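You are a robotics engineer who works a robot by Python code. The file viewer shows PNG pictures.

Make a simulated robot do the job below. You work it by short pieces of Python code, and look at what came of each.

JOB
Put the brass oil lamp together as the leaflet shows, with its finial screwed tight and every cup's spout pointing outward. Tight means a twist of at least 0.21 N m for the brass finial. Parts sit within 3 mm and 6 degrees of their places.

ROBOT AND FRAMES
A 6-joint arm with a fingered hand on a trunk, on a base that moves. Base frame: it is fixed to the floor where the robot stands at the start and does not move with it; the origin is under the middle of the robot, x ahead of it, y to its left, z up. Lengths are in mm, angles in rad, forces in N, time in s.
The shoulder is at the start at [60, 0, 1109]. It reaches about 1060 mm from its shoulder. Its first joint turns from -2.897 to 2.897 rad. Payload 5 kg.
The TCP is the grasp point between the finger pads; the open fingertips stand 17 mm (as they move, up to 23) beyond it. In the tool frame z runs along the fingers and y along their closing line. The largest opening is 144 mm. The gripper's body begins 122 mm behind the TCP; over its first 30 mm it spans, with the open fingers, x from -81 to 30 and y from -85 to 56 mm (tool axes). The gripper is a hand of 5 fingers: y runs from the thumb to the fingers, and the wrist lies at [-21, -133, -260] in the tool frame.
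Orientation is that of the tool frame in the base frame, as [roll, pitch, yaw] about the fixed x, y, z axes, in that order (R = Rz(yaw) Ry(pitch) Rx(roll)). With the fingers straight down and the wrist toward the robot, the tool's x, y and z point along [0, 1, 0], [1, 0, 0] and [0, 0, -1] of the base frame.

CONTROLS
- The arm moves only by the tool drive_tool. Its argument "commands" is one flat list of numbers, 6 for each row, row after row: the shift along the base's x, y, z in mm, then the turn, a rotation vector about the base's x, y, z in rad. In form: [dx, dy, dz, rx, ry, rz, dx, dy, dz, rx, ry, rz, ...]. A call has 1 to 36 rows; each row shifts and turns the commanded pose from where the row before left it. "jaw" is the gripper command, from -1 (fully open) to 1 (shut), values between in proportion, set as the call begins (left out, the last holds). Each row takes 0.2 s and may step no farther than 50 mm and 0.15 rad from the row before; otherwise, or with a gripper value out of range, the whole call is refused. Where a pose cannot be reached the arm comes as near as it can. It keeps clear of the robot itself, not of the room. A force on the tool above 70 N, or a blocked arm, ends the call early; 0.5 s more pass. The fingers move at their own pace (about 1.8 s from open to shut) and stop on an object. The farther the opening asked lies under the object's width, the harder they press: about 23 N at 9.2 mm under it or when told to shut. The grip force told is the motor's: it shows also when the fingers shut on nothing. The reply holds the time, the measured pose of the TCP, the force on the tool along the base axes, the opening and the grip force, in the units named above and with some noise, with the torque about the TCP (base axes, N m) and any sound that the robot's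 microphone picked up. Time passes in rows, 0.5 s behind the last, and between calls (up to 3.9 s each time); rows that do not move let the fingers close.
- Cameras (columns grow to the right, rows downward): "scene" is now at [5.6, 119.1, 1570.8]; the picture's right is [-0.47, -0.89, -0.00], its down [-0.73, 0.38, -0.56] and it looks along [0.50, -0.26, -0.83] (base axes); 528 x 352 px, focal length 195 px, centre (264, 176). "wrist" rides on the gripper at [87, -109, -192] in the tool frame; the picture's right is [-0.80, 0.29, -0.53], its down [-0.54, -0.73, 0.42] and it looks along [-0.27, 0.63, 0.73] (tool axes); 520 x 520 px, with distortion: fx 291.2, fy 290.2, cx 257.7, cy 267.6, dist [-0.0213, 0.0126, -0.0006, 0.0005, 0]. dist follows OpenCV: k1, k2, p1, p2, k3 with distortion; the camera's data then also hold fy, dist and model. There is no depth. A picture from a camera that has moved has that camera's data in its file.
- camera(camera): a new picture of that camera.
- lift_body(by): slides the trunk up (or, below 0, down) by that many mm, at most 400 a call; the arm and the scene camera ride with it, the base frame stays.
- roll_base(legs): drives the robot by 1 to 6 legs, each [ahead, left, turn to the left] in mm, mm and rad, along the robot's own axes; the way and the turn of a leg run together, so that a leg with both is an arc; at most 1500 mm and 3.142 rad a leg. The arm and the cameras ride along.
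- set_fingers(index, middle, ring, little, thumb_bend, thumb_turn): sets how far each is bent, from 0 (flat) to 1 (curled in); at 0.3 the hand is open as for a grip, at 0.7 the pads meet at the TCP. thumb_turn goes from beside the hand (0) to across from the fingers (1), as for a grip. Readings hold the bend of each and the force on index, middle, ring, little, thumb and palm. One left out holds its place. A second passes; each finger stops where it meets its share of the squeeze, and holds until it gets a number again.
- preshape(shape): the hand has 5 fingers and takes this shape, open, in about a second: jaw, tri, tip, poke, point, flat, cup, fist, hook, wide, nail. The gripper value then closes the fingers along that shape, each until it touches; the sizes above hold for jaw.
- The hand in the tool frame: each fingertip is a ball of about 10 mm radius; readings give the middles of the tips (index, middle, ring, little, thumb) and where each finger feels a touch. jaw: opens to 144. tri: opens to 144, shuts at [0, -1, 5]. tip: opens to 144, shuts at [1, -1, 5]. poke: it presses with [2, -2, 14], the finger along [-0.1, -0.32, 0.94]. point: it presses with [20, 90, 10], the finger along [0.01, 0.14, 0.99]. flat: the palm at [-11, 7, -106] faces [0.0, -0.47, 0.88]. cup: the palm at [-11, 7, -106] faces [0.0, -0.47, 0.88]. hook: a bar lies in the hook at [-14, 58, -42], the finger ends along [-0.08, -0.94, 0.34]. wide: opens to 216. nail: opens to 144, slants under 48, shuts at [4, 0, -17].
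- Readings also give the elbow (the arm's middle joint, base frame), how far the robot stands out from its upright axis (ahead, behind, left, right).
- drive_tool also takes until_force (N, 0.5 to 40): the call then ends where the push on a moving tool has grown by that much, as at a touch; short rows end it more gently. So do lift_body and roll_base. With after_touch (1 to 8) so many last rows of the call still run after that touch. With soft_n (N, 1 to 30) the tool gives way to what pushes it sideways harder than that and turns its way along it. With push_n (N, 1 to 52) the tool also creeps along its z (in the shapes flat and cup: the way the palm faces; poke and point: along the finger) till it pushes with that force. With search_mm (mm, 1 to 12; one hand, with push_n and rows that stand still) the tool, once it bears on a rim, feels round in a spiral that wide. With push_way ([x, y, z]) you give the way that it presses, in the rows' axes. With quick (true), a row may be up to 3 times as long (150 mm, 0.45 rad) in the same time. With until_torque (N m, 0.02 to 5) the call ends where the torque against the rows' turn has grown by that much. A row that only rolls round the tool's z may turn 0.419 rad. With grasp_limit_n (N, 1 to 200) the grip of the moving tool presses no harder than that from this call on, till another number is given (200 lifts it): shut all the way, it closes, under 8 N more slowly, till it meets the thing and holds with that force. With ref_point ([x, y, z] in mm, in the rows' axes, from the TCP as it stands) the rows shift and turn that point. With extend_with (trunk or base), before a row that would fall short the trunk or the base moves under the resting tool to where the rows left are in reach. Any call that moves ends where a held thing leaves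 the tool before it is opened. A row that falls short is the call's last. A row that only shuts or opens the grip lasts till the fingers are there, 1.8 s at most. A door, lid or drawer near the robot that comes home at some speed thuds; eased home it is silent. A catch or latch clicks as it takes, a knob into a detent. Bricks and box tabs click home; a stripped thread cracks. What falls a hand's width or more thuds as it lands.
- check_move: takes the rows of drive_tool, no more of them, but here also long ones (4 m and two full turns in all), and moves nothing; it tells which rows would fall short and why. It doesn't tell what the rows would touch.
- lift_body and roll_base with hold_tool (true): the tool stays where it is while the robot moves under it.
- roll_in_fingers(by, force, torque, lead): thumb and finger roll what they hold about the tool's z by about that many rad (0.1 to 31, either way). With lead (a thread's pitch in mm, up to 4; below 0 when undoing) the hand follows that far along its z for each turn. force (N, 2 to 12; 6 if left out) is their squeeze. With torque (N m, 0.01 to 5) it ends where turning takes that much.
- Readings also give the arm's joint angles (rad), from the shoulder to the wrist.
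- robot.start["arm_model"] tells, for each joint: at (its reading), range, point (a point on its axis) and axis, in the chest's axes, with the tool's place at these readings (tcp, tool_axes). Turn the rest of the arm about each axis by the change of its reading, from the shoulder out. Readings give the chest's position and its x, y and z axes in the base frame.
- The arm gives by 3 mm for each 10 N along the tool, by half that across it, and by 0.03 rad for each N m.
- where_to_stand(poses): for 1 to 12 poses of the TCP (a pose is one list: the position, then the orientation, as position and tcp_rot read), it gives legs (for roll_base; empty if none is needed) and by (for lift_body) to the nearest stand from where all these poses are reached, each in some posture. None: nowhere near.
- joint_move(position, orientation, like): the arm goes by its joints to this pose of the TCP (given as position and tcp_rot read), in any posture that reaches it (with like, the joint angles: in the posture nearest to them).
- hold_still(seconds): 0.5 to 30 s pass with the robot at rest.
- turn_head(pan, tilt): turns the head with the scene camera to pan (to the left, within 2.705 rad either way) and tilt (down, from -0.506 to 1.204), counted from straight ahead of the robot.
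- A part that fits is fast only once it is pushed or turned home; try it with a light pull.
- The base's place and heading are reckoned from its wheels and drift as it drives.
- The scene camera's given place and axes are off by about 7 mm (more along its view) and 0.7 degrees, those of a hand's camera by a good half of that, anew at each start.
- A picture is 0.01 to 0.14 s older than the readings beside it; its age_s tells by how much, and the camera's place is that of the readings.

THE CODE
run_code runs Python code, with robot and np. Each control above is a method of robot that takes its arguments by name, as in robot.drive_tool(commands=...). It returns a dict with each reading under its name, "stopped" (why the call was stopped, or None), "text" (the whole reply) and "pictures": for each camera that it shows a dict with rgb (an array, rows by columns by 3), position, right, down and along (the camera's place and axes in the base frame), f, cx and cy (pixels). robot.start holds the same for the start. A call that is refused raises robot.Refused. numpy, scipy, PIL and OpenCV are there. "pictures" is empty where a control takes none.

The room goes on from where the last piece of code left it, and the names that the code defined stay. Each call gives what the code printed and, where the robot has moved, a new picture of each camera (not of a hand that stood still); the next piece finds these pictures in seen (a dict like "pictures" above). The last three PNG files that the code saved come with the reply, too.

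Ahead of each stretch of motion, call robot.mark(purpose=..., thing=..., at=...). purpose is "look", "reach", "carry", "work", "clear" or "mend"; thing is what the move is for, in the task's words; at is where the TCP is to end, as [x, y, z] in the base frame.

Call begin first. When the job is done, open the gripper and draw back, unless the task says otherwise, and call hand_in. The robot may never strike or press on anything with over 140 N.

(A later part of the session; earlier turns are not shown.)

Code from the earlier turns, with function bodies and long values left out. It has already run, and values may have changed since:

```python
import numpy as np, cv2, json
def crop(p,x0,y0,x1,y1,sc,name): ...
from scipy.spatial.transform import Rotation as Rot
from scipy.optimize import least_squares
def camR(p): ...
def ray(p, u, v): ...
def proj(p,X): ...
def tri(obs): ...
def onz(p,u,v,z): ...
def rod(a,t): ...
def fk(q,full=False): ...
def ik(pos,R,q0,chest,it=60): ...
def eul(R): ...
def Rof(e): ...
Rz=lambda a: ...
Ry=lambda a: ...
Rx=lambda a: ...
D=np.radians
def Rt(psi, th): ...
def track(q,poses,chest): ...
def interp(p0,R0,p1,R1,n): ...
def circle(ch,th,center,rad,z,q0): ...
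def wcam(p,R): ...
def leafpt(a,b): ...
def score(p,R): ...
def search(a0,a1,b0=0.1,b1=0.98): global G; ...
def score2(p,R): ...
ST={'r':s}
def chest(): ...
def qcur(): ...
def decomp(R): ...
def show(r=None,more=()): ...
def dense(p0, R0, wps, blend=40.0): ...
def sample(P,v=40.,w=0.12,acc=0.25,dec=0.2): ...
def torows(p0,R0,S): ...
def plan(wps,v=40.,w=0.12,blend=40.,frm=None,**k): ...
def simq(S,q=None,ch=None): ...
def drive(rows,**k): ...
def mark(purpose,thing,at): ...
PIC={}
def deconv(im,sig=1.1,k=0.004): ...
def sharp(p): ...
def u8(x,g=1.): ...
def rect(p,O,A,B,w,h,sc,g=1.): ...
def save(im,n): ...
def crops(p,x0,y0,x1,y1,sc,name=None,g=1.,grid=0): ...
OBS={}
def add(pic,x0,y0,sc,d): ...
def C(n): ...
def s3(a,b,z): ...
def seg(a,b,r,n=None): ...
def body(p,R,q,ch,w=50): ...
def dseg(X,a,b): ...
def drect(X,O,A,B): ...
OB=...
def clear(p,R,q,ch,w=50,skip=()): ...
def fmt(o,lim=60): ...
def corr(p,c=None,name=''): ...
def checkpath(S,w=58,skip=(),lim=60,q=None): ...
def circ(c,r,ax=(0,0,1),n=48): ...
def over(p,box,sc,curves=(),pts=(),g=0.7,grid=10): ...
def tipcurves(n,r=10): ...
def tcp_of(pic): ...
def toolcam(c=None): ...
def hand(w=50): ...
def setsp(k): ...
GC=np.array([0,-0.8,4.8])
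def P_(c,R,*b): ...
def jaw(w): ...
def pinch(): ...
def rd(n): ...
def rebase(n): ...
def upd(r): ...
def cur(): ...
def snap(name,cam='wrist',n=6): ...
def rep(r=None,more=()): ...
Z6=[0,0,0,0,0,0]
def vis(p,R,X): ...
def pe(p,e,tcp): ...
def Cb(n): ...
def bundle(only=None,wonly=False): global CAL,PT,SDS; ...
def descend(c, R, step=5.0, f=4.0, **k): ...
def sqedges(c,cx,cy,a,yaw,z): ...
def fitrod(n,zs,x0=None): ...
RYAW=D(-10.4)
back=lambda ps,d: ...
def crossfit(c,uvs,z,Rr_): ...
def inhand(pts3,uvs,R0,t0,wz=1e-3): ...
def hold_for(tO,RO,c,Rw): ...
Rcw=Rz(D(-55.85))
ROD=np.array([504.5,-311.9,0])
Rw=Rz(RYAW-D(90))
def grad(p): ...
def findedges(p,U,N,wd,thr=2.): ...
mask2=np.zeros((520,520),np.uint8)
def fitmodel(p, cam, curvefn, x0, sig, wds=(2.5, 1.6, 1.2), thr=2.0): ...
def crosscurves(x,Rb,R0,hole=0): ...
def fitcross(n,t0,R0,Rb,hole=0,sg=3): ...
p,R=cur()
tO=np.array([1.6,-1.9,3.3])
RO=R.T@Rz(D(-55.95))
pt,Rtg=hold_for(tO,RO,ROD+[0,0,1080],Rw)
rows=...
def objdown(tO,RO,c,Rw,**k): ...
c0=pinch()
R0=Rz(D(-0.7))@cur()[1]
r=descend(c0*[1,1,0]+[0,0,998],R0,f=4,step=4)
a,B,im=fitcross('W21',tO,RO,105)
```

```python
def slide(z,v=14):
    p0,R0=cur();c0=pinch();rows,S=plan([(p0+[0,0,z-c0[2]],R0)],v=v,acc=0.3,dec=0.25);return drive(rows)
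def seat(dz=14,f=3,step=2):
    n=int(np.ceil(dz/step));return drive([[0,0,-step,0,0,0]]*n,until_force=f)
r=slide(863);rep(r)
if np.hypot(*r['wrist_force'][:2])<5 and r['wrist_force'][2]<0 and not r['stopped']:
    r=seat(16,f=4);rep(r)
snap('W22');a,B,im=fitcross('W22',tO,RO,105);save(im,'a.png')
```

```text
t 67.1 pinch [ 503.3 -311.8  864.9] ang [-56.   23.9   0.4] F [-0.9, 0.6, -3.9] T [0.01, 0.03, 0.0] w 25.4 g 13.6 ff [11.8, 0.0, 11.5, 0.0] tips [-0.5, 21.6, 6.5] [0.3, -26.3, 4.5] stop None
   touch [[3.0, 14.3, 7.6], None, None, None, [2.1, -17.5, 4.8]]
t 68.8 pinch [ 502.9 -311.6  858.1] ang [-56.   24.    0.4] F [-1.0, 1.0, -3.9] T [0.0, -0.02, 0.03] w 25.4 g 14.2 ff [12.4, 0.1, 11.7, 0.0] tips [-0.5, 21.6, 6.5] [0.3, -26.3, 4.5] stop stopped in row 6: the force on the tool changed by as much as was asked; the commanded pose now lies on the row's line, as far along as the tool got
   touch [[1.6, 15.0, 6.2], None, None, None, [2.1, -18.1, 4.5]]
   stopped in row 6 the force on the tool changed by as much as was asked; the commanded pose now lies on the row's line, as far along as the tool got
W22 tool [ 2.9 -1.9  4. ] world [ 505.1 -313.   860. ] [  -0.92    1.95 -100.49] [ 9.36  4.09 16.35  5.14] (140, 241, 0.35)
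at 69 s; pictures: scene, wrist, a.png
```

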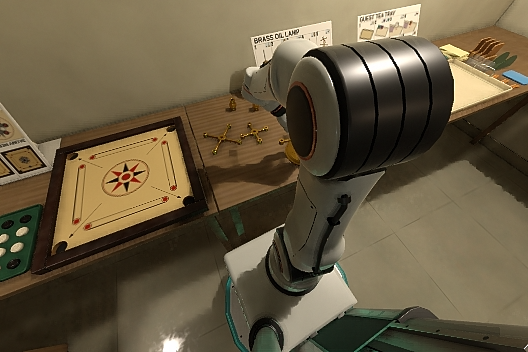

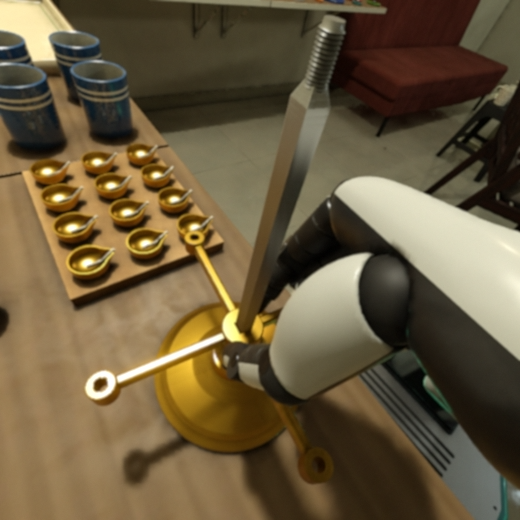

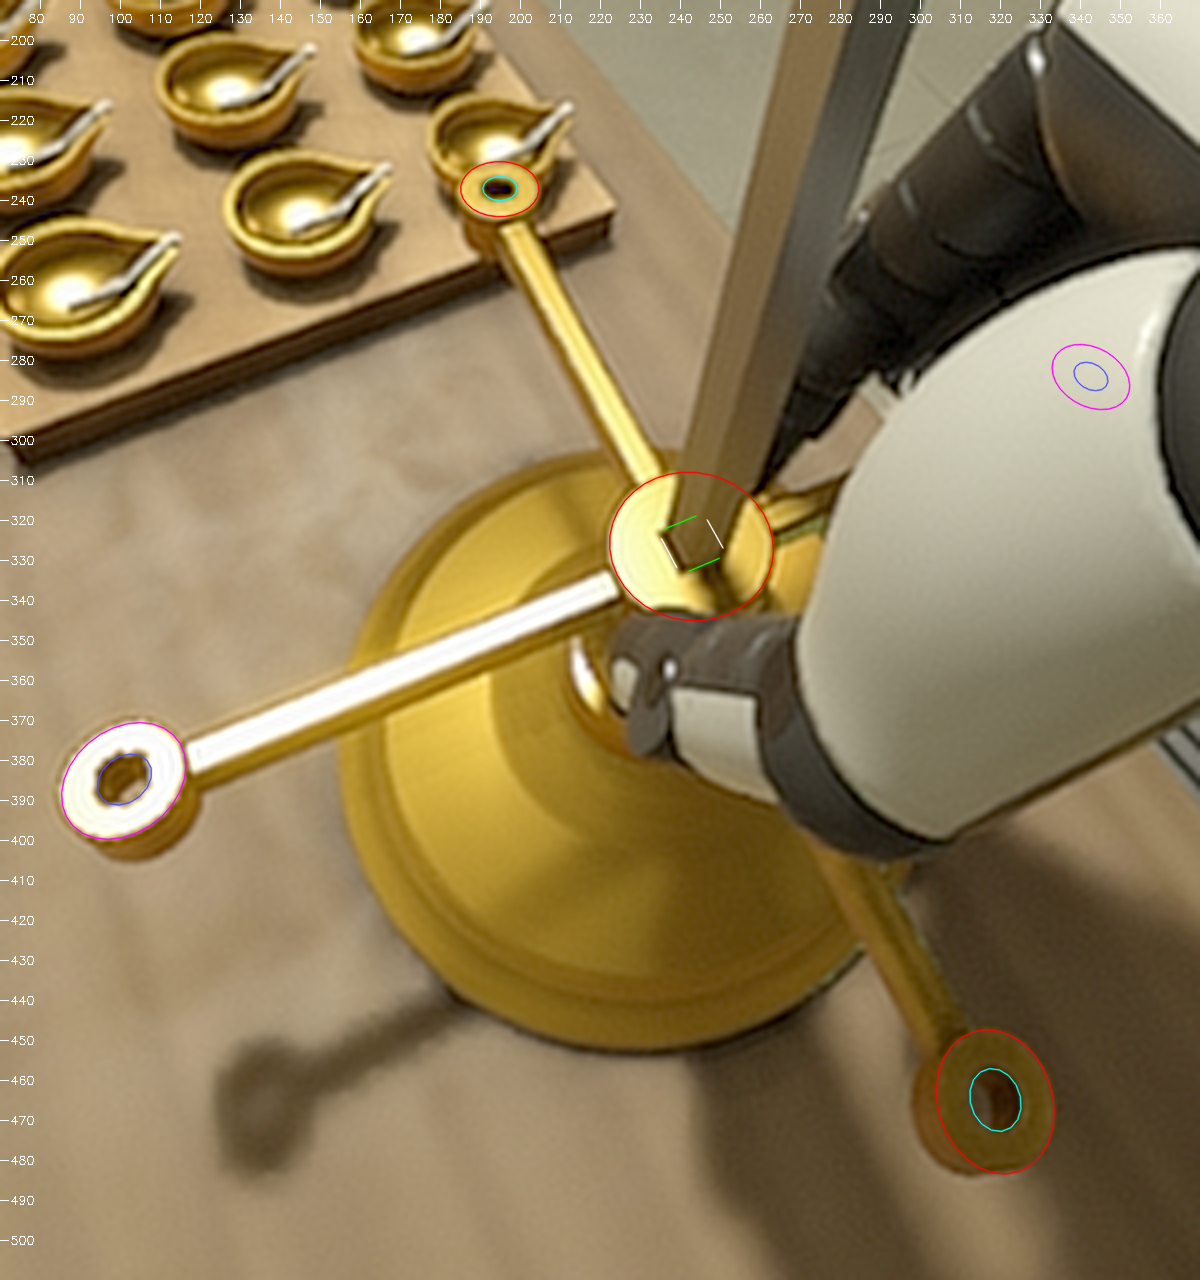

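```python
def addcross(name,Rb,yaw,ztop):
    for k in range(4):OB[f'{name}:{k}']=(ROD+Rz(yaw+k*np.pi/2)@[18,0,ztop-8],ROD+Rz(yaw+k*np.pi/2)@[Rb,0,ztop-8],5);e=ROD+Rz(yaw+k*np.pi/2)@[Rb,0,ztop-8];OB[f'{name}:e{k}']=(e,e,12)
addcross('big',105,RYAW,857);OB['stack']=(ROD+[0,0,815],ROD+[0,0,840],18)
setsp('sp1');setsp('sp3')
c0=pinch()
mark('clear','large cross',c0+back(D(-56),45)+[0,0,45])
r=drive([[0,0,-2,0,0,0],Z6]);rep(r)
r=drive([Z6],jaw=jaw(54));rep(r)
Rs_=Rt(D(-45),D(24));gs=PT['sp3']-[0,0,28]
rows,S=plan([P_(c0+[0,0,32]+back(D(-56),6),cur()[1],15),P_(c0+back(D(-56),75)+[0,0,55],cur()[1],40),P_([560,-170,915],Rt(D(-50),D(24)),80),P_(gs+[-25,18,85],Rs_,30),P_(gs+[0,0,55],Rs_)],v=42);Q,E,m=checkpath(S,54)
mark('reach','first tall spacer',gs)
if min(v for k,v in m.items() if k not in('big','stack','rod'))>8 and m['rod']>10:
    r=drive(rows);rep(r)
    snap('W23')
    t3=PT['sp3'];save(over(C('W23'),(170,250,330,420),7,[circ(t3,13.3),circ(t3-[0,0,28],18),circ(t3,7.3)]),'a.png')
```

```text
t 69.2 pinch [ 502.9 -311.6  857.6] ang [-56.   24.1   0.4] F [-2.7, 0.5, -0.7] T [-0.04, 0.01, 0.01] w 25.4 g 14.2 ff [13.2, 0.1, 11.7, 0.0] tips [-0.5, 21.6, 6.5] [0.3, -26.3, 4.5] stop None
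   touch [[2.5, 15.2, 6.9], None, None, None, [1.6, -17.3, 4.3]]
t 71.8 pinch [ 503.3 -311.4  858.2] ang [-55.9  23.9   0.4] F [0.0, -0.1, -0.2] T [0.01, 0.01, 0.01] w 55.9 g 0.0 ff [0.0, 0.0, 0.0, 0.0] tips [-0.4, 36.6, 5.2] [0.2, -38.7, 4.5] stop None
   mean force [-0.81, 0.3, -0.42]
rows 16 ikerr 0.0 q end [ 0.05  0.84  0.97 -1.33  1.89  1.94] min|q6| 1.57 q4 0.97 2.21 maxdq 0.16 clear {'rod': 18, 'sp3': 25, 'stack': 17, 'big': 15, 'leaf': 41}
t 76.2 pinch [ 847.  -258.6  841.6] ang [-45.2  23.9  -0.1] F [0.0, -0.5, -0.2] T [0.0, 0.01, -0.02] w 55.9 g 0.0 ff [0.0, 0.0, 0.0, 0.0] tips [0.4, 37.7, 5.1] [0.2, -38.7, 4.5] stop None
at 76 s; pictures: scene, wrist, a.png
```

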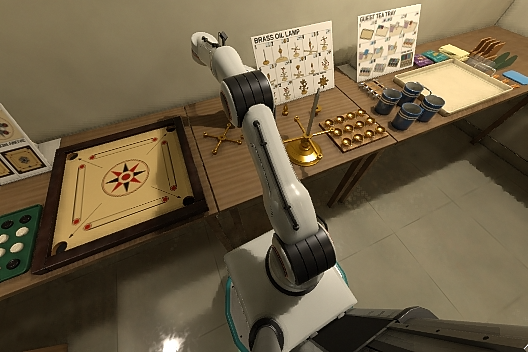

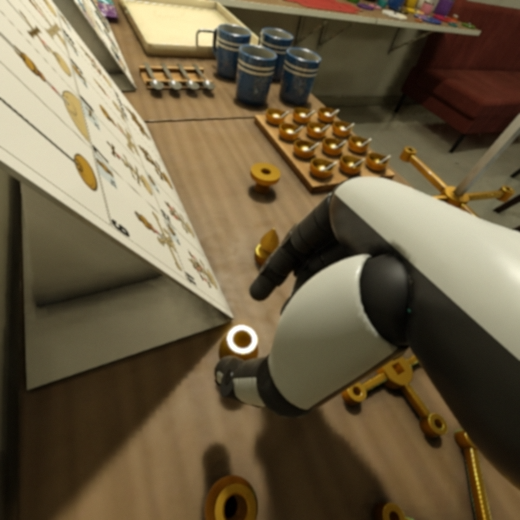

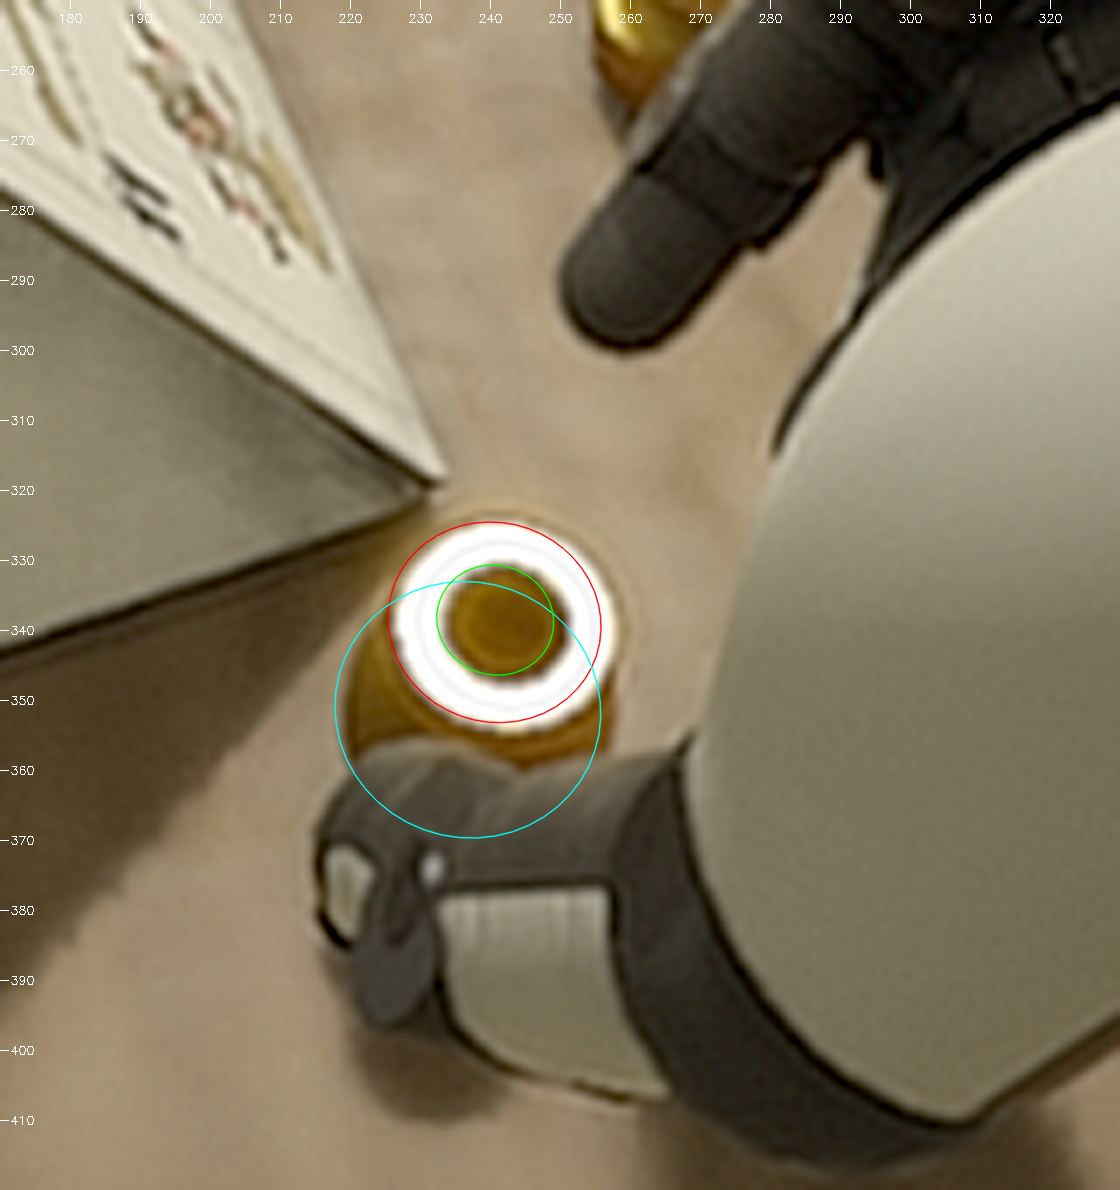

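```python
def fitring(n,c,ro=13.2,ri=7.3,sg=2.5):
    x,st=fitmodel(PIC[n],C(n),lambda x:[circ([x[0],x[1],c[2]],x[2],n=36),circ([x[0],x[1],c[2]],x[3],n=24)],[c[0],c[1],ro,ri],np.array([sg,sg,.5,.5]));print(n,'ring',x.round(2),st);return np.array([x[0],x[1],c[2]])
t=fitring('W23',PT['sp3']);gs=0.7*t+0.3*PT['sp3']-[0,0,28]
rows,S=plan([P_(gs+[0,0,30],Rs_,12),P_(gs,Rs_)],v=14,dec=0.15);Q,E,m=checkpath(S,54,skip=('sp3','sp3:b'))
r=drive(rows);rep(r);print(gs)
d=gs-pinch()
r=drive([np.r_[d*0.6,0,0,0] if np.linalg.norm(d)>1.2 else Z6]+[Z6]*3,jaw=1,grasp_limit_n=12);rep(r)
snap('W24')
save(over(C('W24'),(190,260,310,390),8,[circ(t,13.3),circ(t-[0,0,28],18),circ(t,7.3)]),'a.png')
```

```text
W23 ring [ 846.74 -258.45   13.69    7.5 ] (40, 62, 0.16)
rows 8 ikerr 0.0 q end [ 0.05  0.88  1.04 -1.28  1.78  2.06] min|q6| 1.78 q4 0.98 1.04 maxdq 0.03 clear {'sp1': 25, 'leaf': 17, 'table': 18}
t 78.1 pinch [ 848.  -260.2  789.1] ang [-44.6  23.9  -0.2] F [0.4, -0.4, 0.3] T [0.01, 0.01, 0.01] w 55.9 g 0.0 ff [0.1, 0.0, 0.0, 0.0] tips [0.4, 37.7, 5.1] [0.2, -38.7, 4.5] stop None
[ 847.039 -258.802  789.251]
t 79.4 pinch [ 846.5 -258.9  788.9] ang [-44.7  23.9  -0.3] F [-1.2, 0.3, 0.9] T [0.01, 0.02, -0.01] w 33.0 g 8.2 ff [1.2, 0.0, 0.6, 0.0] tips [-0.6, 25.0, 5.4] [0.5, -31.0, 4.6] stop None
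   mean force [-0.23, 0.11, 0.04]
   touch [[1.8, 16.9, 6.8], None, None, None, [-0.1, -20.2, 3.9]]
at 79 s; pictures: scene, wrist, a.png
```

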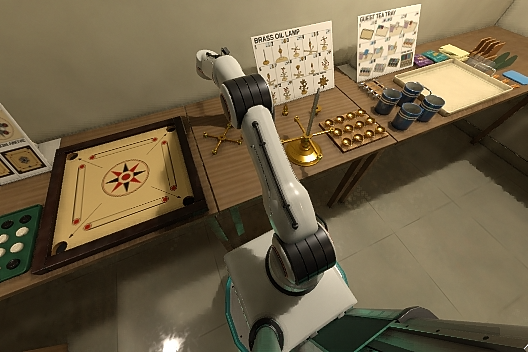

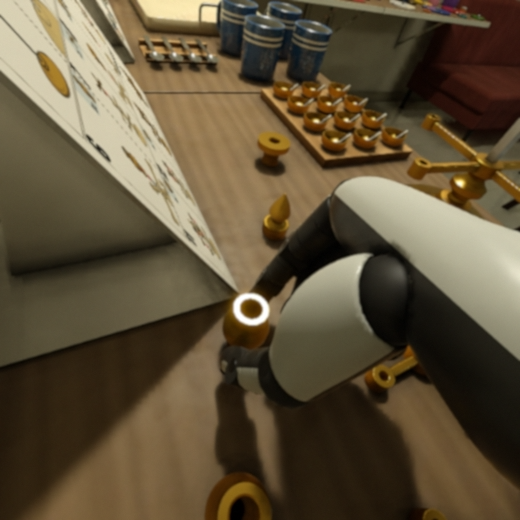

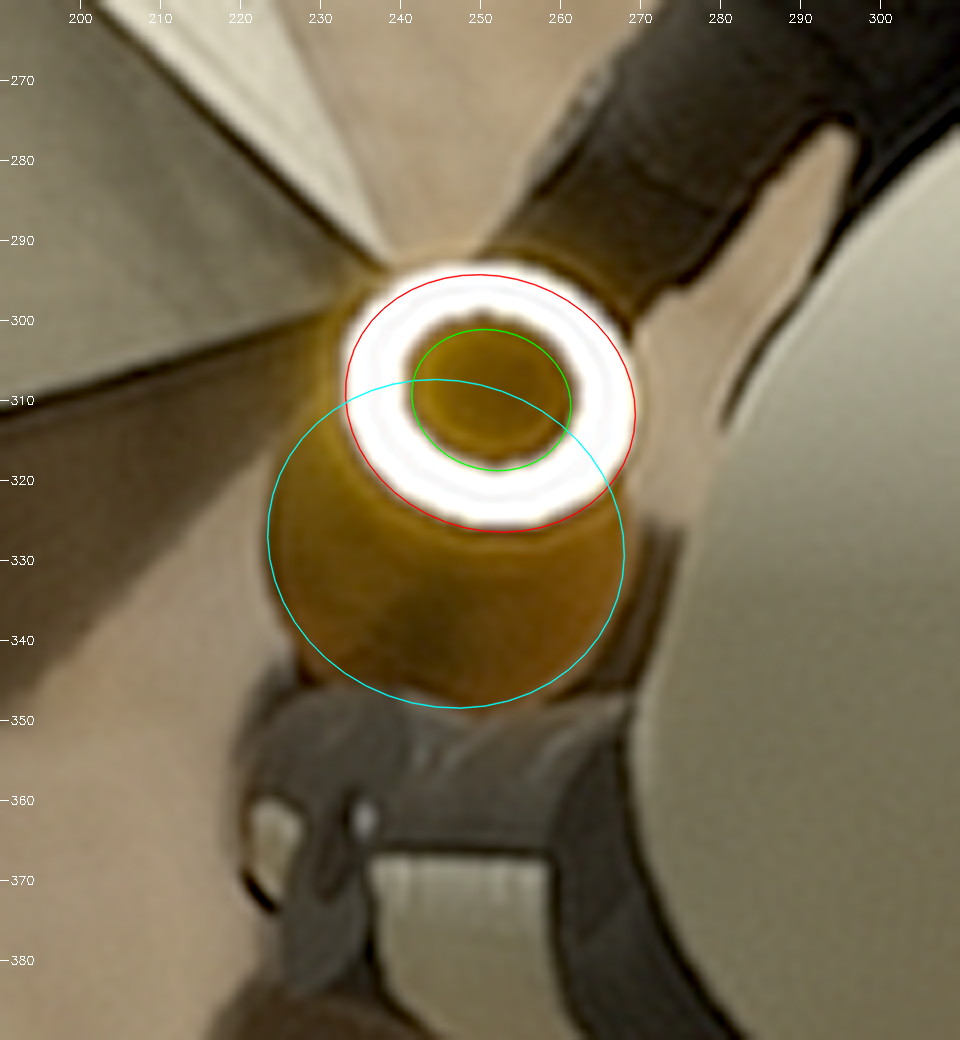

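```python
OB.pop('sp3');OB.pop('sp3:b')
c0=pinch();p,R=cur();up_s=R.T@[0,0,1.]
def carry_spacer(name):
    global up_s
    c0=pinch();p,R=cur();up_s=R.T@[0,0,1.]
    rows,S=plan([P_(c0+[-2,2,75],Rs_,40),P_([640,-275,1105],Rs_,90),P_(ROD+[0,0,1104],Rs_,14),P_(ROD+[0,0,1091],Rs_)],v=42,acc=0.2,dec=0.15);Q,E,m=checkpath(S,36)
    X=np.array([a+B@GC-[0,0,28] for a,B in S]);print('part bottom to rod',dseg(X,ROD+[0,0,800],ROD+[0,0,1052]).min())
    assert min(m.values())>8
    r=drive(np.vstack([[Z6]*2,rows]));rep(r);snap(name)
    tt=np.array([x for x in r['touch'] if x is not None]);mid=tt.mean(0);tc=toolcam()
    x,st=fitmodel(PIC[name],tc,lambda x:[circ(mid+up_s*28+a1*x[0]+a2*x[1],x[2],up_s,36),circ(mid+up_s*28+a1*x[0]+a2*x[1],x[3],up_s,24)],[0,0,13.2,7.4],np.array([3,3,.5,.5]))
    print('contact mid',mid,'top ring offset',x.round(2),st);return mid,x
a2=np.array([0,1.,0]);a1=np.cross(a2,-up_s);a1/=np.linalg.norm(a1)
mark('carry','first tall spacer',ROD+[0,0,889])
mid,x=carry_spacer('W25')
crops(PIC['W25'],190,260,310,390,8,'a.png',0.8,10)
```

```text
rows 18 ikerr 0.0 q end [ 0.25 -0.24  1.8  -1.39  1.96  1.59] min|q6| 1.79 q4 1.0 1.8 maxdq 0.1 clear {'rod': 36, 'sp1': 32, 'leaf': 21, 'table': 25}
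part bottom to rod 11.0
t 83.9 pinch [ 504.3 -311.9 1090.5] ang [-44.9  24.1   0.3] F [0.4, -0.8, -2.4] T [-0.03, 0.0, -0.04] w 31.4 g 11.7 ff [10.1, 0.0, 10.8, 0.1] tips [-0.4, 24.0, 4.7] [0.6, -27.7, 3.7] stop None
   touch [[2.0, 16.7, 5.8], None, None, None, [0.0, -19.0, 4.3]]
contact mid [ 1.   -1.15  5.05] top ring offset [ 0.13  0.52 13.48  7.6 ] (54, 62, 0.17)
at 84 s; pictures: scene, wrist, a.png
```

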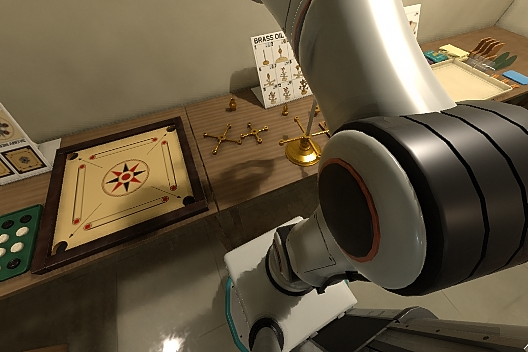

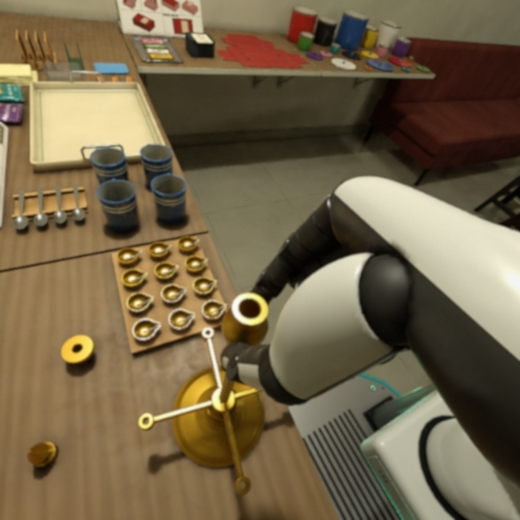

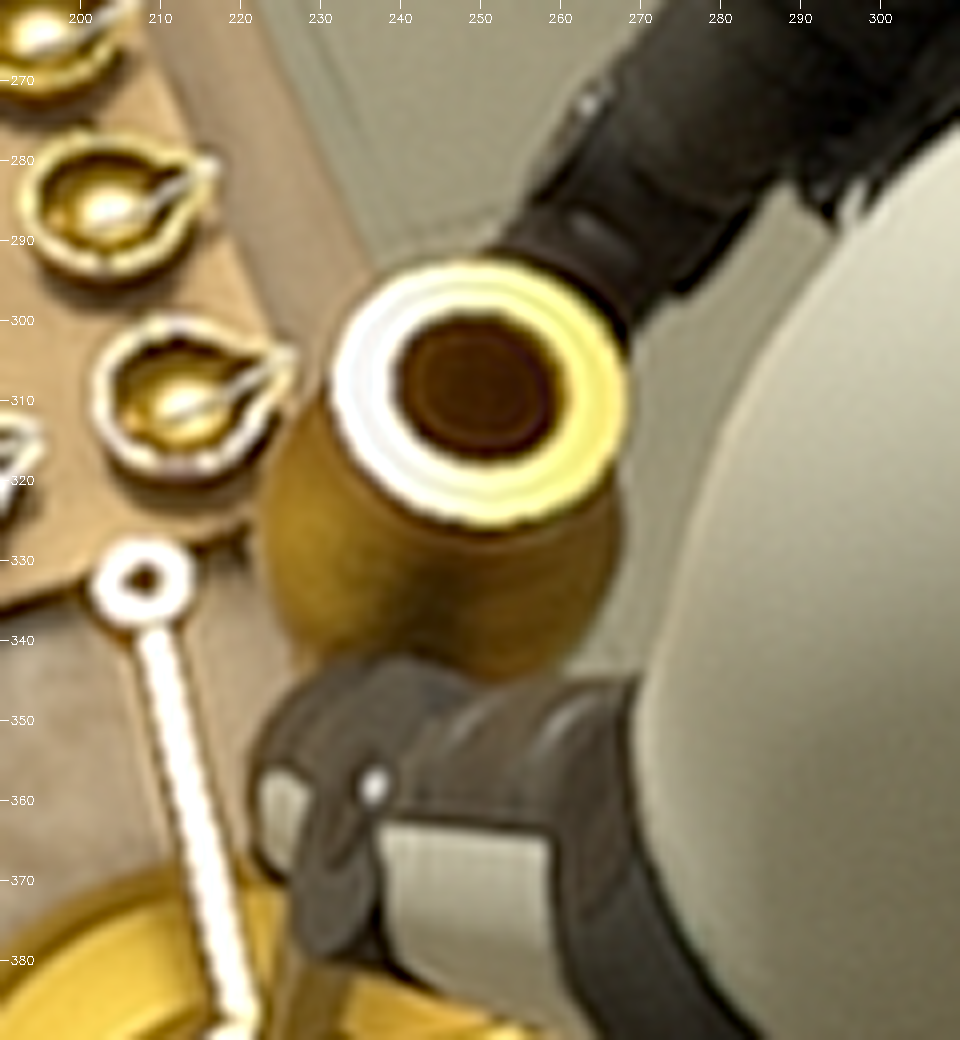

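```python
def thread_spacer(zseat,mid):
    p,R=cur();off=R@(mid-GC);off[2]=0
    r=descend(ROD-off*0.7+[0,0,1008],Rs_,f=4,step=5);rep(r)
    assert not r['stopped'] and np.hypot(*r['wrist_force'][:2])<4
    r=slide(zseat+8);rep(r)
    assert np.hypot(*r['wrist_force'][:2])<5 and r['wrist_force'][2]<0.5 and not r['stopped']
    r=seat(16,f=4);rep(r)
thread_spacer(886,mid)
snap('W26')
```

```text
t 87.8 pinch [ 503.1 -310.8 1007.6] ang [-45.5  24.    0.2] F [1.0, 0.2, -2.1] T [-0.05, 0.0, 0.01] w 30.8 g 12.1 ff [9.4, 0.0, 10.4, 0.1] tips [-0.3, 24.8, 5.2] [-0.7, -27.0, 4.1] stop None
   touch [[2.1, 18.0, 6.0], None, None, None, [-0.9, -17.3, 3.7]]
t 90.3 pinch [ 504.8 -311.   895.6] ang [-45.5  24.    0.1] F [0.1, 0.0, -2.2] T [0.01, 0.02, -0.02] w 32.6 g 11.4 ff [10.0, 0.0, 10.4, 0.0] tips [0.0, 24.9, 5.6] [-0.4, -27.7, 4.2] stop None
   touch [[1.5, 18.0, 6.5], None, None, None, [0.5, -17.6, 4.0]]
t 92.2 pinch [ 505.  -311.5  886.3] ang [-45.6  24.    0.1] F [-0.8, 0.1, -0.6] T [-0.02, 0.06, 0.0] w 32.8 g 12.3 ff [10.6, 0.0, 10.5, 0.0] tips [-0.4, 24.9, 4.5] [-0.4, -27.7, 4.2] stop stopped in row 7: the force on the tool changed by as much as was asked; the commanded pose now lies on the row's line, as far along as the tool got
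   touch [[2.0, 17.8, 5.6], None, None, None, [0.4, -18.8, 4.4]]
   stopped in row 7 the force on the tool changed by as much as was asked; the commanded pose now lies on the row's line, as far along as the tool got
at 92 s; pictures: scene, wrist
```

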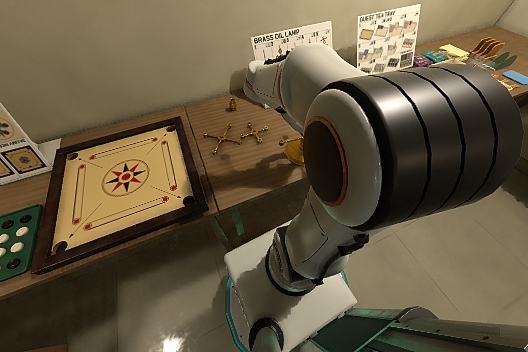

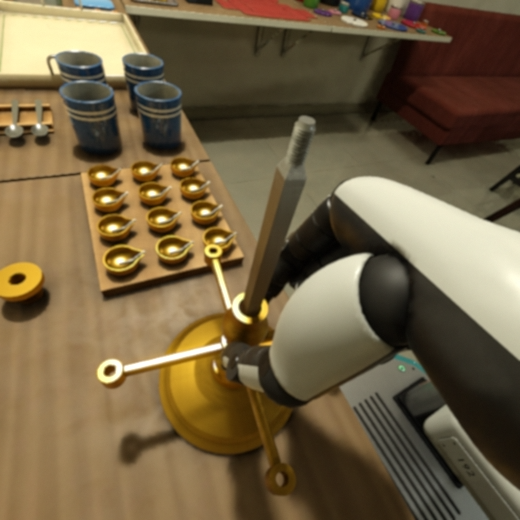

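```python
OB['stack']=(ROD+[0,0,815],ROD+[0,0,897],18)
c0=pinch();R0=cur()[1]
mark('clear','first tall spacer',c0+back(D(-45),55)+[0,0,30])
r=drive([Z6],jaw=jaw(52));rep(r)
midD=onz(Cb('W15'),*OBS['midD']['W15'],775.5);cm=(PT['midB']+midD)/2;am=np.arctan2(*(PT['midB']-midD)[[1,0]]);print(cm,np.degrees(am),np.linalg.norm(PT['midB']-midD)/2)
Rg=Rt(am+D(45),D(24));gm=cm*[1,1,0]+[0,0,775.5]
rows,S=plan([P_(c0+back(D(-45),70)+[0,0,30],R0,40),P_([540,-150,915],Rt(D(-25),D(24)),80),P_(gm+[-12,-8,65],Rg,25),P_(gm+[0,0,36],Rg)],v=42);Q,E,m=checkpath(S,52)
mark('reach','middle cross',gm)
r=drive(rows);rep(r)
snap('W27');p,R=cur()
a,B,im=fitcross('W27',R.T@(cm+[0,0,.5]-p),R.T@Rz(am),82,hole=D(45));save(im,'a.png')
```

```text
t 94.3 pinch [ 505.2 -311.9  885.1] ang [-45.5  24.    0.2] F [-0.5, 0.0, 0.2] T [-0.01, -0.01, 0.02] w 53.5 g 0.0 ff [0.1, 0.1, 0.1, 0.0] tips [-0.3, 36.3, 5.6] [1.1, -37.9, 4.4] stop None
   mean force [0.06, 0.1, 0.28]
[731.461 -32.722 775.361] -43.87338279462154 82.17517688318037
rows 15 ikerr 0.0 q end [-0.3   0.23  2.   -1.25  1.14  2.26] min|q6| 1.14 q4 2.0 2.32 maxdq 0.11 clear {'rod': 19, 'stack': 8, 'big': 27, 'table': 40}
t 97.8 pinch [731.  -31.7 811.6] ang [ 1.4 23.7 -0.4] F [-0.6, 0.5, -0.3] T [0.03, -0.02, 0.0] w 53.5 g 0.1 ff [0.0, 0.0, 0.0, 0.0] tips [-0.3, 36.3, 5.6] [1.1, -37.9, 4.4] stop None
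W27 tool [-13.6   1.1  36.6] world [731.4 -33.7 777. ] [ -0.17   0.02 -43.91] [ 9.66  3.79 16.43  5.11] (165, 241, 0.36)
at 98 s; pictures: scene, wrist, a.png
```

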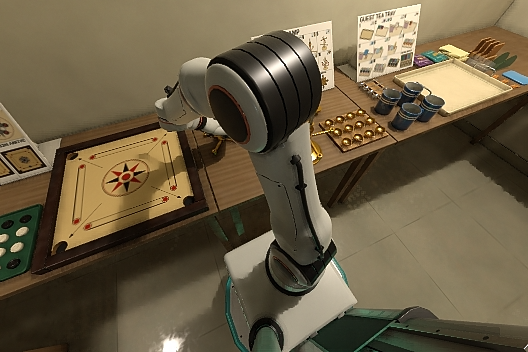

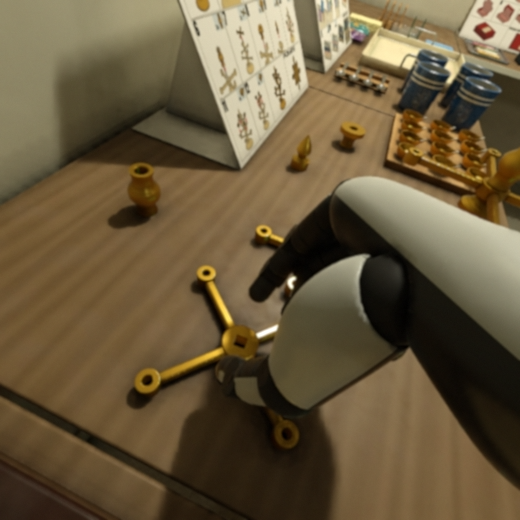

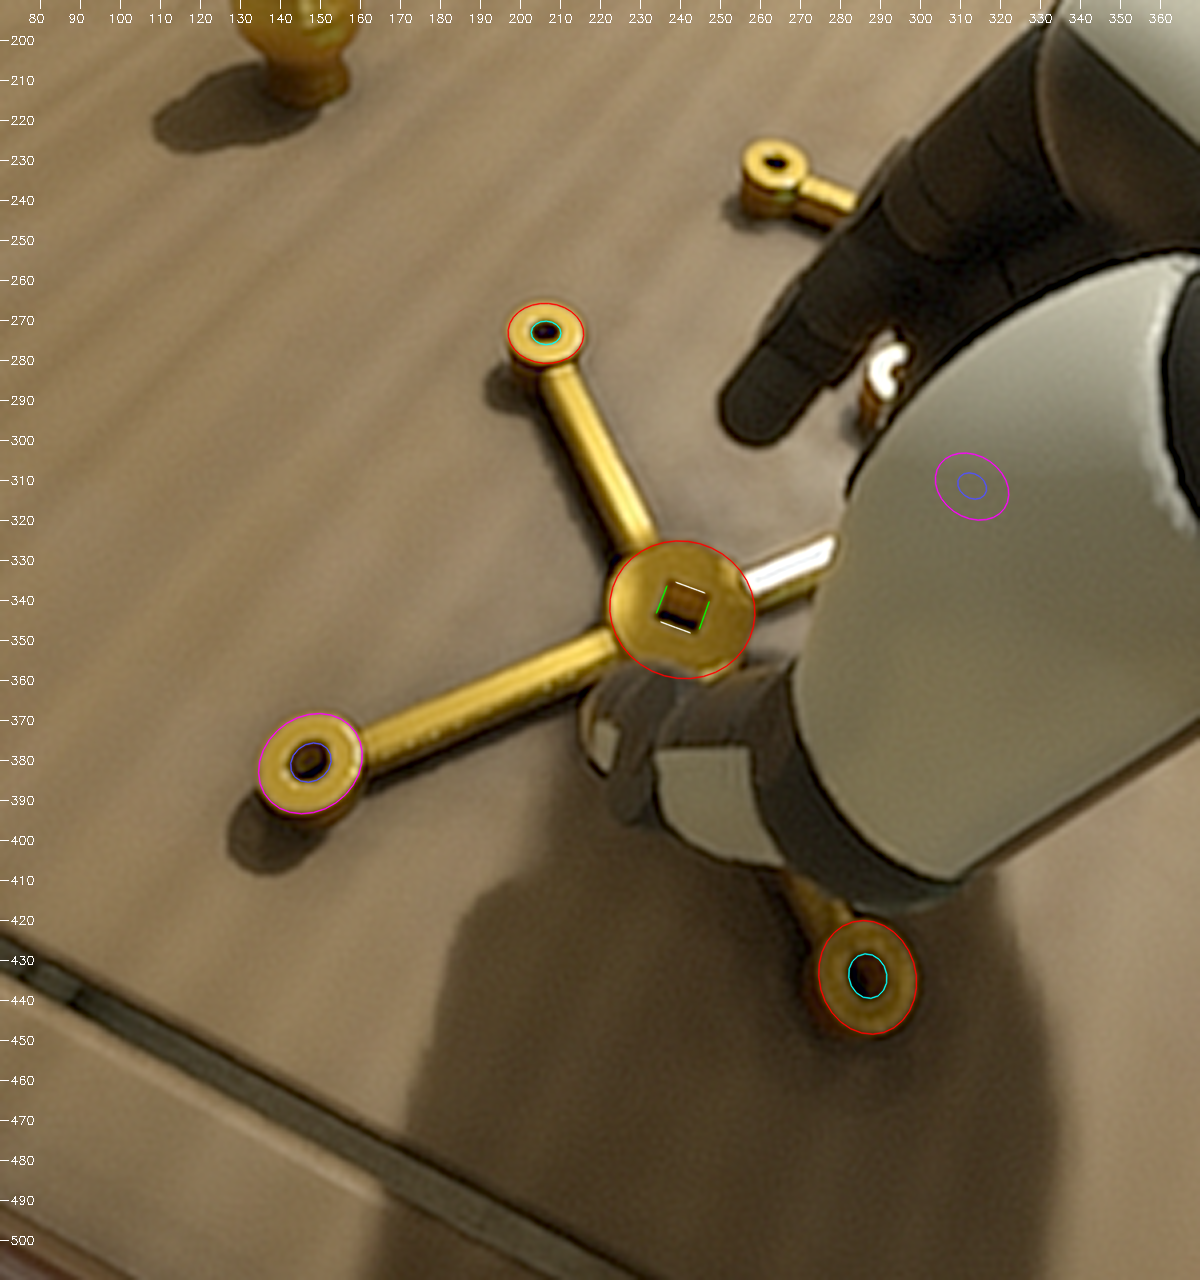

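```python
def pick_cross(c,Rg,name,lab):
    r=descend(c,Rg,step=4.5,f=2.,m=2);rep(r)
    r=drive([Z6]*5,jaw=1,grasp_limit_n=14);rep(r)
    snap(name)
    return r
r=pick_cross(np.array([731.4,-33.4,775.0]),Rt(D(1.1),D(24)),'W28','middle cross')
p,R=cur();a,B,im=fitcross('W28',R.T@(np.array([731.4,-33.4,777])-p),R.T@Rz(am),82,hole=D(45));save(im,'a.png')
```

```text
t 100.5 pinch [730.8 -33.5 775.1] ang [ 1.4 23.9 -0. ] F [1.0, -0.4, 0.3] T [0.05, 0.01, -0.03] w 53.6 g 0.1 ff [0.1, 0.1, 0.3, 0.0] tips [-0.3, 36.3, 5.6] [1.1, -37.9, 4.4] stop stopped in row 9: the force on the tool changed by as much as was asked; the commanded pose now lies on the row's line, as far along as the tool got
   stopped in row 9 the force on the tool changed by as much as was asked; the commanded pose now lies on the row's line, as far along as the tool got
t 103.1 pinch [730.7 -33.6 775. ] ang [ 1.3 23.9 -0. ] F [-1.2, -0.5, 0.6] T [0.02, -0.01, 0.0] w 26.7 g 14.0 ff [13.4, 0.1, 13.7, 0.1] tips [0.5, 22.6, 5.5] [0.4, -26.3, 3.2] stop None
   mean force [-0.16, 0.05, 0.28]
   touch [[0.8, 15.6, 5.1], None, None, None, [0.6, -17.7, 4.9]]
W28 tool [ 1.6 -1.5  2.8] world [731.3 -32.9 777.4] [ -0.22  -0.04 -43.89] [ 9.6   3.92 16.69  4.94] (176, 241, 0.36)
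at 103 s; pictures: scene, wrist, a.png
```

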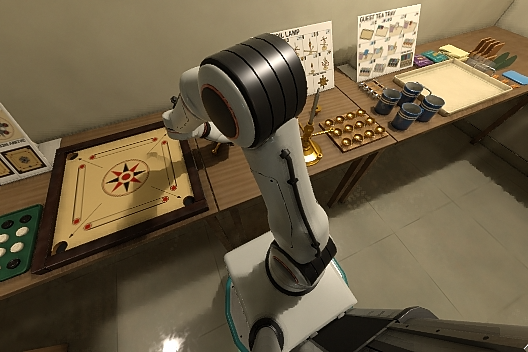

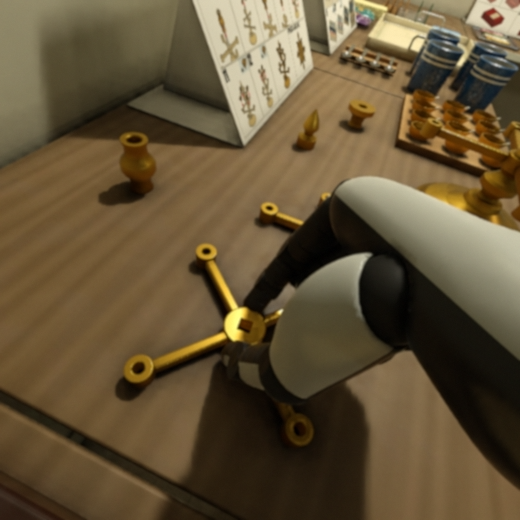

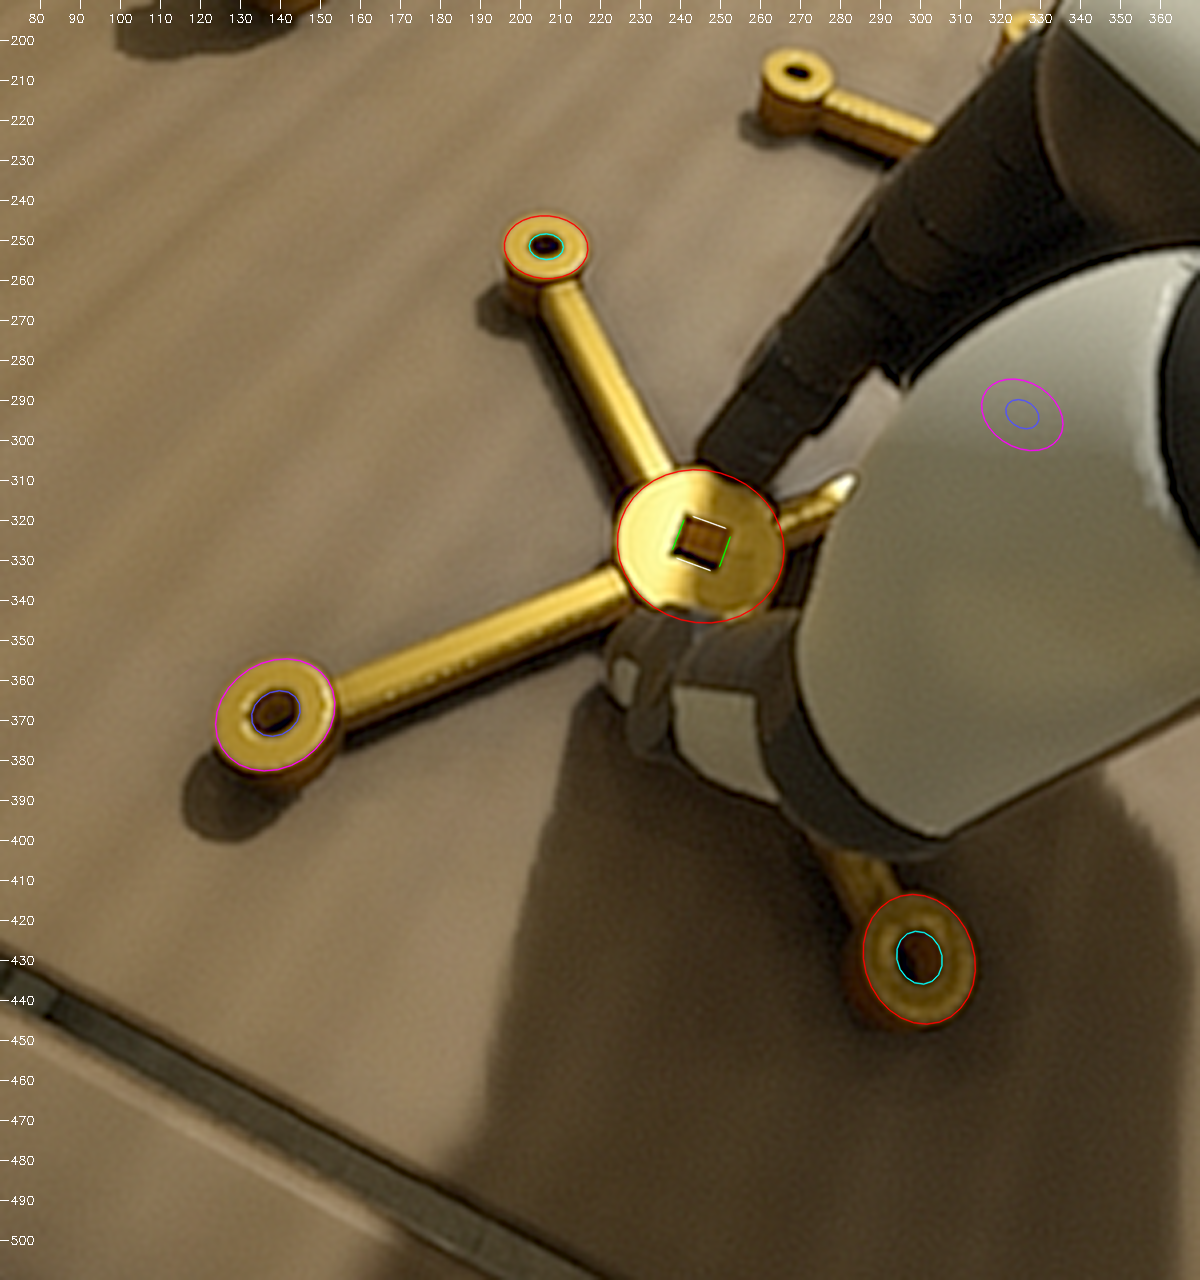

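```python
p,R=cur();tO=a.copy();RO=R.T@Rz(D(-43.9))
def mastclear(Q):
    ch=chest();Rc=np.array(ST['r']['chest axes']).T;out=[]
    for q in Q:
        T,P,A=fk(q,True);e=P[2];ax=A[2];best=999
        for z in np.arange(-100,520,20.):
            m=np.array([-45,145,z]);d=m-e;al=abs(d@ax);rad=np.linalg.norm(d-(d@ax)*ax)
            best=min(best,np.hypot(max(al-62,0),max(rad-62,0))-22,dseg(m[None],P[1],P[2])[0]-50-22)
        out.append(best)
    return np.array(out)
c0=pinch()
for tgt,mids in((-55.4,[(-2,[725,-45,900]),(-8,[640,-180,1100])]),(34.6,[(15,[735,-50,930]),(70,[660,-200,1105])])):
    pt,Rtg=hold_for(tO,RO,ROD+[0,0,1080],Rz(D(tgt)))
    rows,S=plan([P_(c0+[0,0,40],R,25)]+[P_(c,Rt(D(ps),D(24)),80) for ps,c in mids]+[(pt+[0,0,14],Rtg,12),(pt,Rtg)],v=34,w=0.1,acc=0.15,dec=0.12);Q,E,m=checkpath(S,34)
    print(mastclear(Q).round(),robot.check_move(commands=rows.ravel().tolist())['text'][:300])
    Q2,E2,m=checkpath([(pt-[0,0,d],Rtg) for d in np.linspace(0,152,8)],34,q=Q[-1]);print(mastclear(Q2).round())
print([ (n,mastclear([np.array(PIC[n]['reading']['joint angles'])]).round()) for n in('W10','W11','W12','W25')])
```

```text
rows 24 ikerr 0.0 q end [ 0.45 -0.5   2.04 -0.95  1.3   1.21] min|q6| 1.09 q4 1.81 2.04 maxdq 0.08 clear {'rod': 24, 'table': 8}
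[107. 107. 107. 107. 107. 107. 106.  97.  89.  83.  78.  73.  69.  63.  57.  49.  40.  31.  22.  13.   6.   1.  -1.  -1.] every row is in reach
fingertips at the last pose, as now bent (base frame): [[502.0, -335.0, 1077.0], [459.0, -301.0, 1152.0], [435.0, -293.0, 1151.0], [417.0, -289.0, 1151.0], [509.0, -288.0, 1078.0]]
rows 8 ikerr 0.0 q end [ 0.45 -0.47  2.39 -1.    0.94  1.62] min|q6| 0.94 q4 2.04 2.39 maxdq 0.07 clear {'rod': 8, 'stack': 10}
[-1. -1. -1. -1. -1. -1. -1. -1.]
rows 26 ikerr 0.0 q end [ 1.09 -0.08  1.68  0.22  1.72 -1.36] min|q6| 0.76 q4 1.65 2.02 maxdq 0.32 clear {'rod': 24, 'table': 8}
[107. 107. 107. 107. 107. 106.  93.  81.  71.  62.  52.  43.  36.  37.  46.  60.  76.  85.  89.  92.  95.  99. 102. 104. 104. 104.] every row is in reach
fingertips at the last pose, as now bent (base frame): [[529.0, -316.0, 1077.0], [494.0, -359.0, 1153.0], [486.0, -382.0, 1151.0], [482.0, -401.0, 1152.0], [481.0, -309.0, 1078.0]]
rows 8 ikerr 0.0 q end [ 1.09 -0.03  2.    0.43  1.38 -1.5 ] min|q6| 1.38 q4 1.68 2.0 maxdq 0.05 clear {'rod': 8, 'stack': 10}
[104. 103. 104. 105. 107. 107. 107. 107.]
[('W10', array([69.])), ('W11', array([42.])), ('W12', array([39.])), ('W25', array([39.]))]
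at 103 s; pictures: scene, wrist
```

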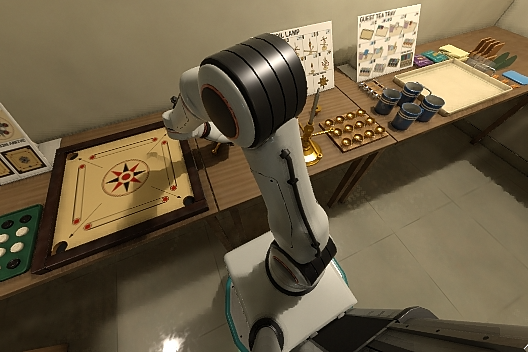

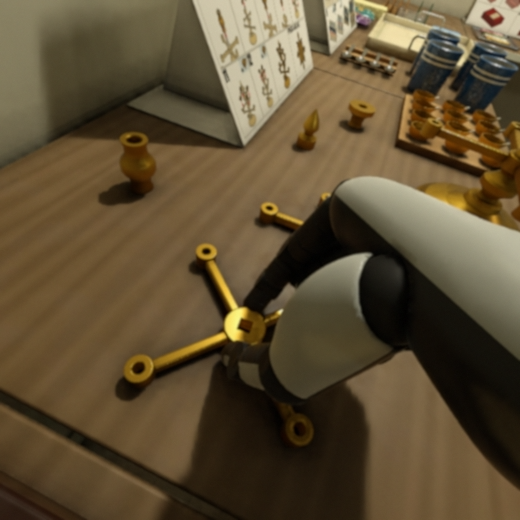

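```python
mark('carry','middle cross',ROD+[0,0,930])
Rw=Rz(D(34.6))
r=drive(rows);rep(r)
snap('W29');a,B,im=fitcross('W29',tO,RO,82,hole=D(45))
cs=[circ(ROD+Rz(RYAW+k*np.pi/2)@[105,0,858],9.7) for k in range(4)]+[circ(ROD+[0,0,762],78)]
save(over(C('W29'),(90,230,330,520),4.5,cs),'a.png')
```

```text
t 108.6 pinch [ 505.8 -312.8 1076.3] ang [79.4 24.7 -0.1] F [0.5, 1.0, -4.1] T [-0.03, -0.02, 0.02] w 26.7 g 14.6 ff [12.7, 0.0, 12.8, 0.1] tips [1.3, 23.6, 6.0] [0.4, -26.3, 3.2] stop None
   touch [[-0.3, 16.2, 5.9], None, None, None, [0.4, -16.8, 4.2]]
W29 tool [ 1.5 -2.3  2.5] world [ 504.4 -312.1 1079.1] [-2.01 -1.81 33.67] [ 9.31  3.28 15.83  5.27] (116, 241, 0.5)
at 109 s; pictures: scene, wrist, a.png
```

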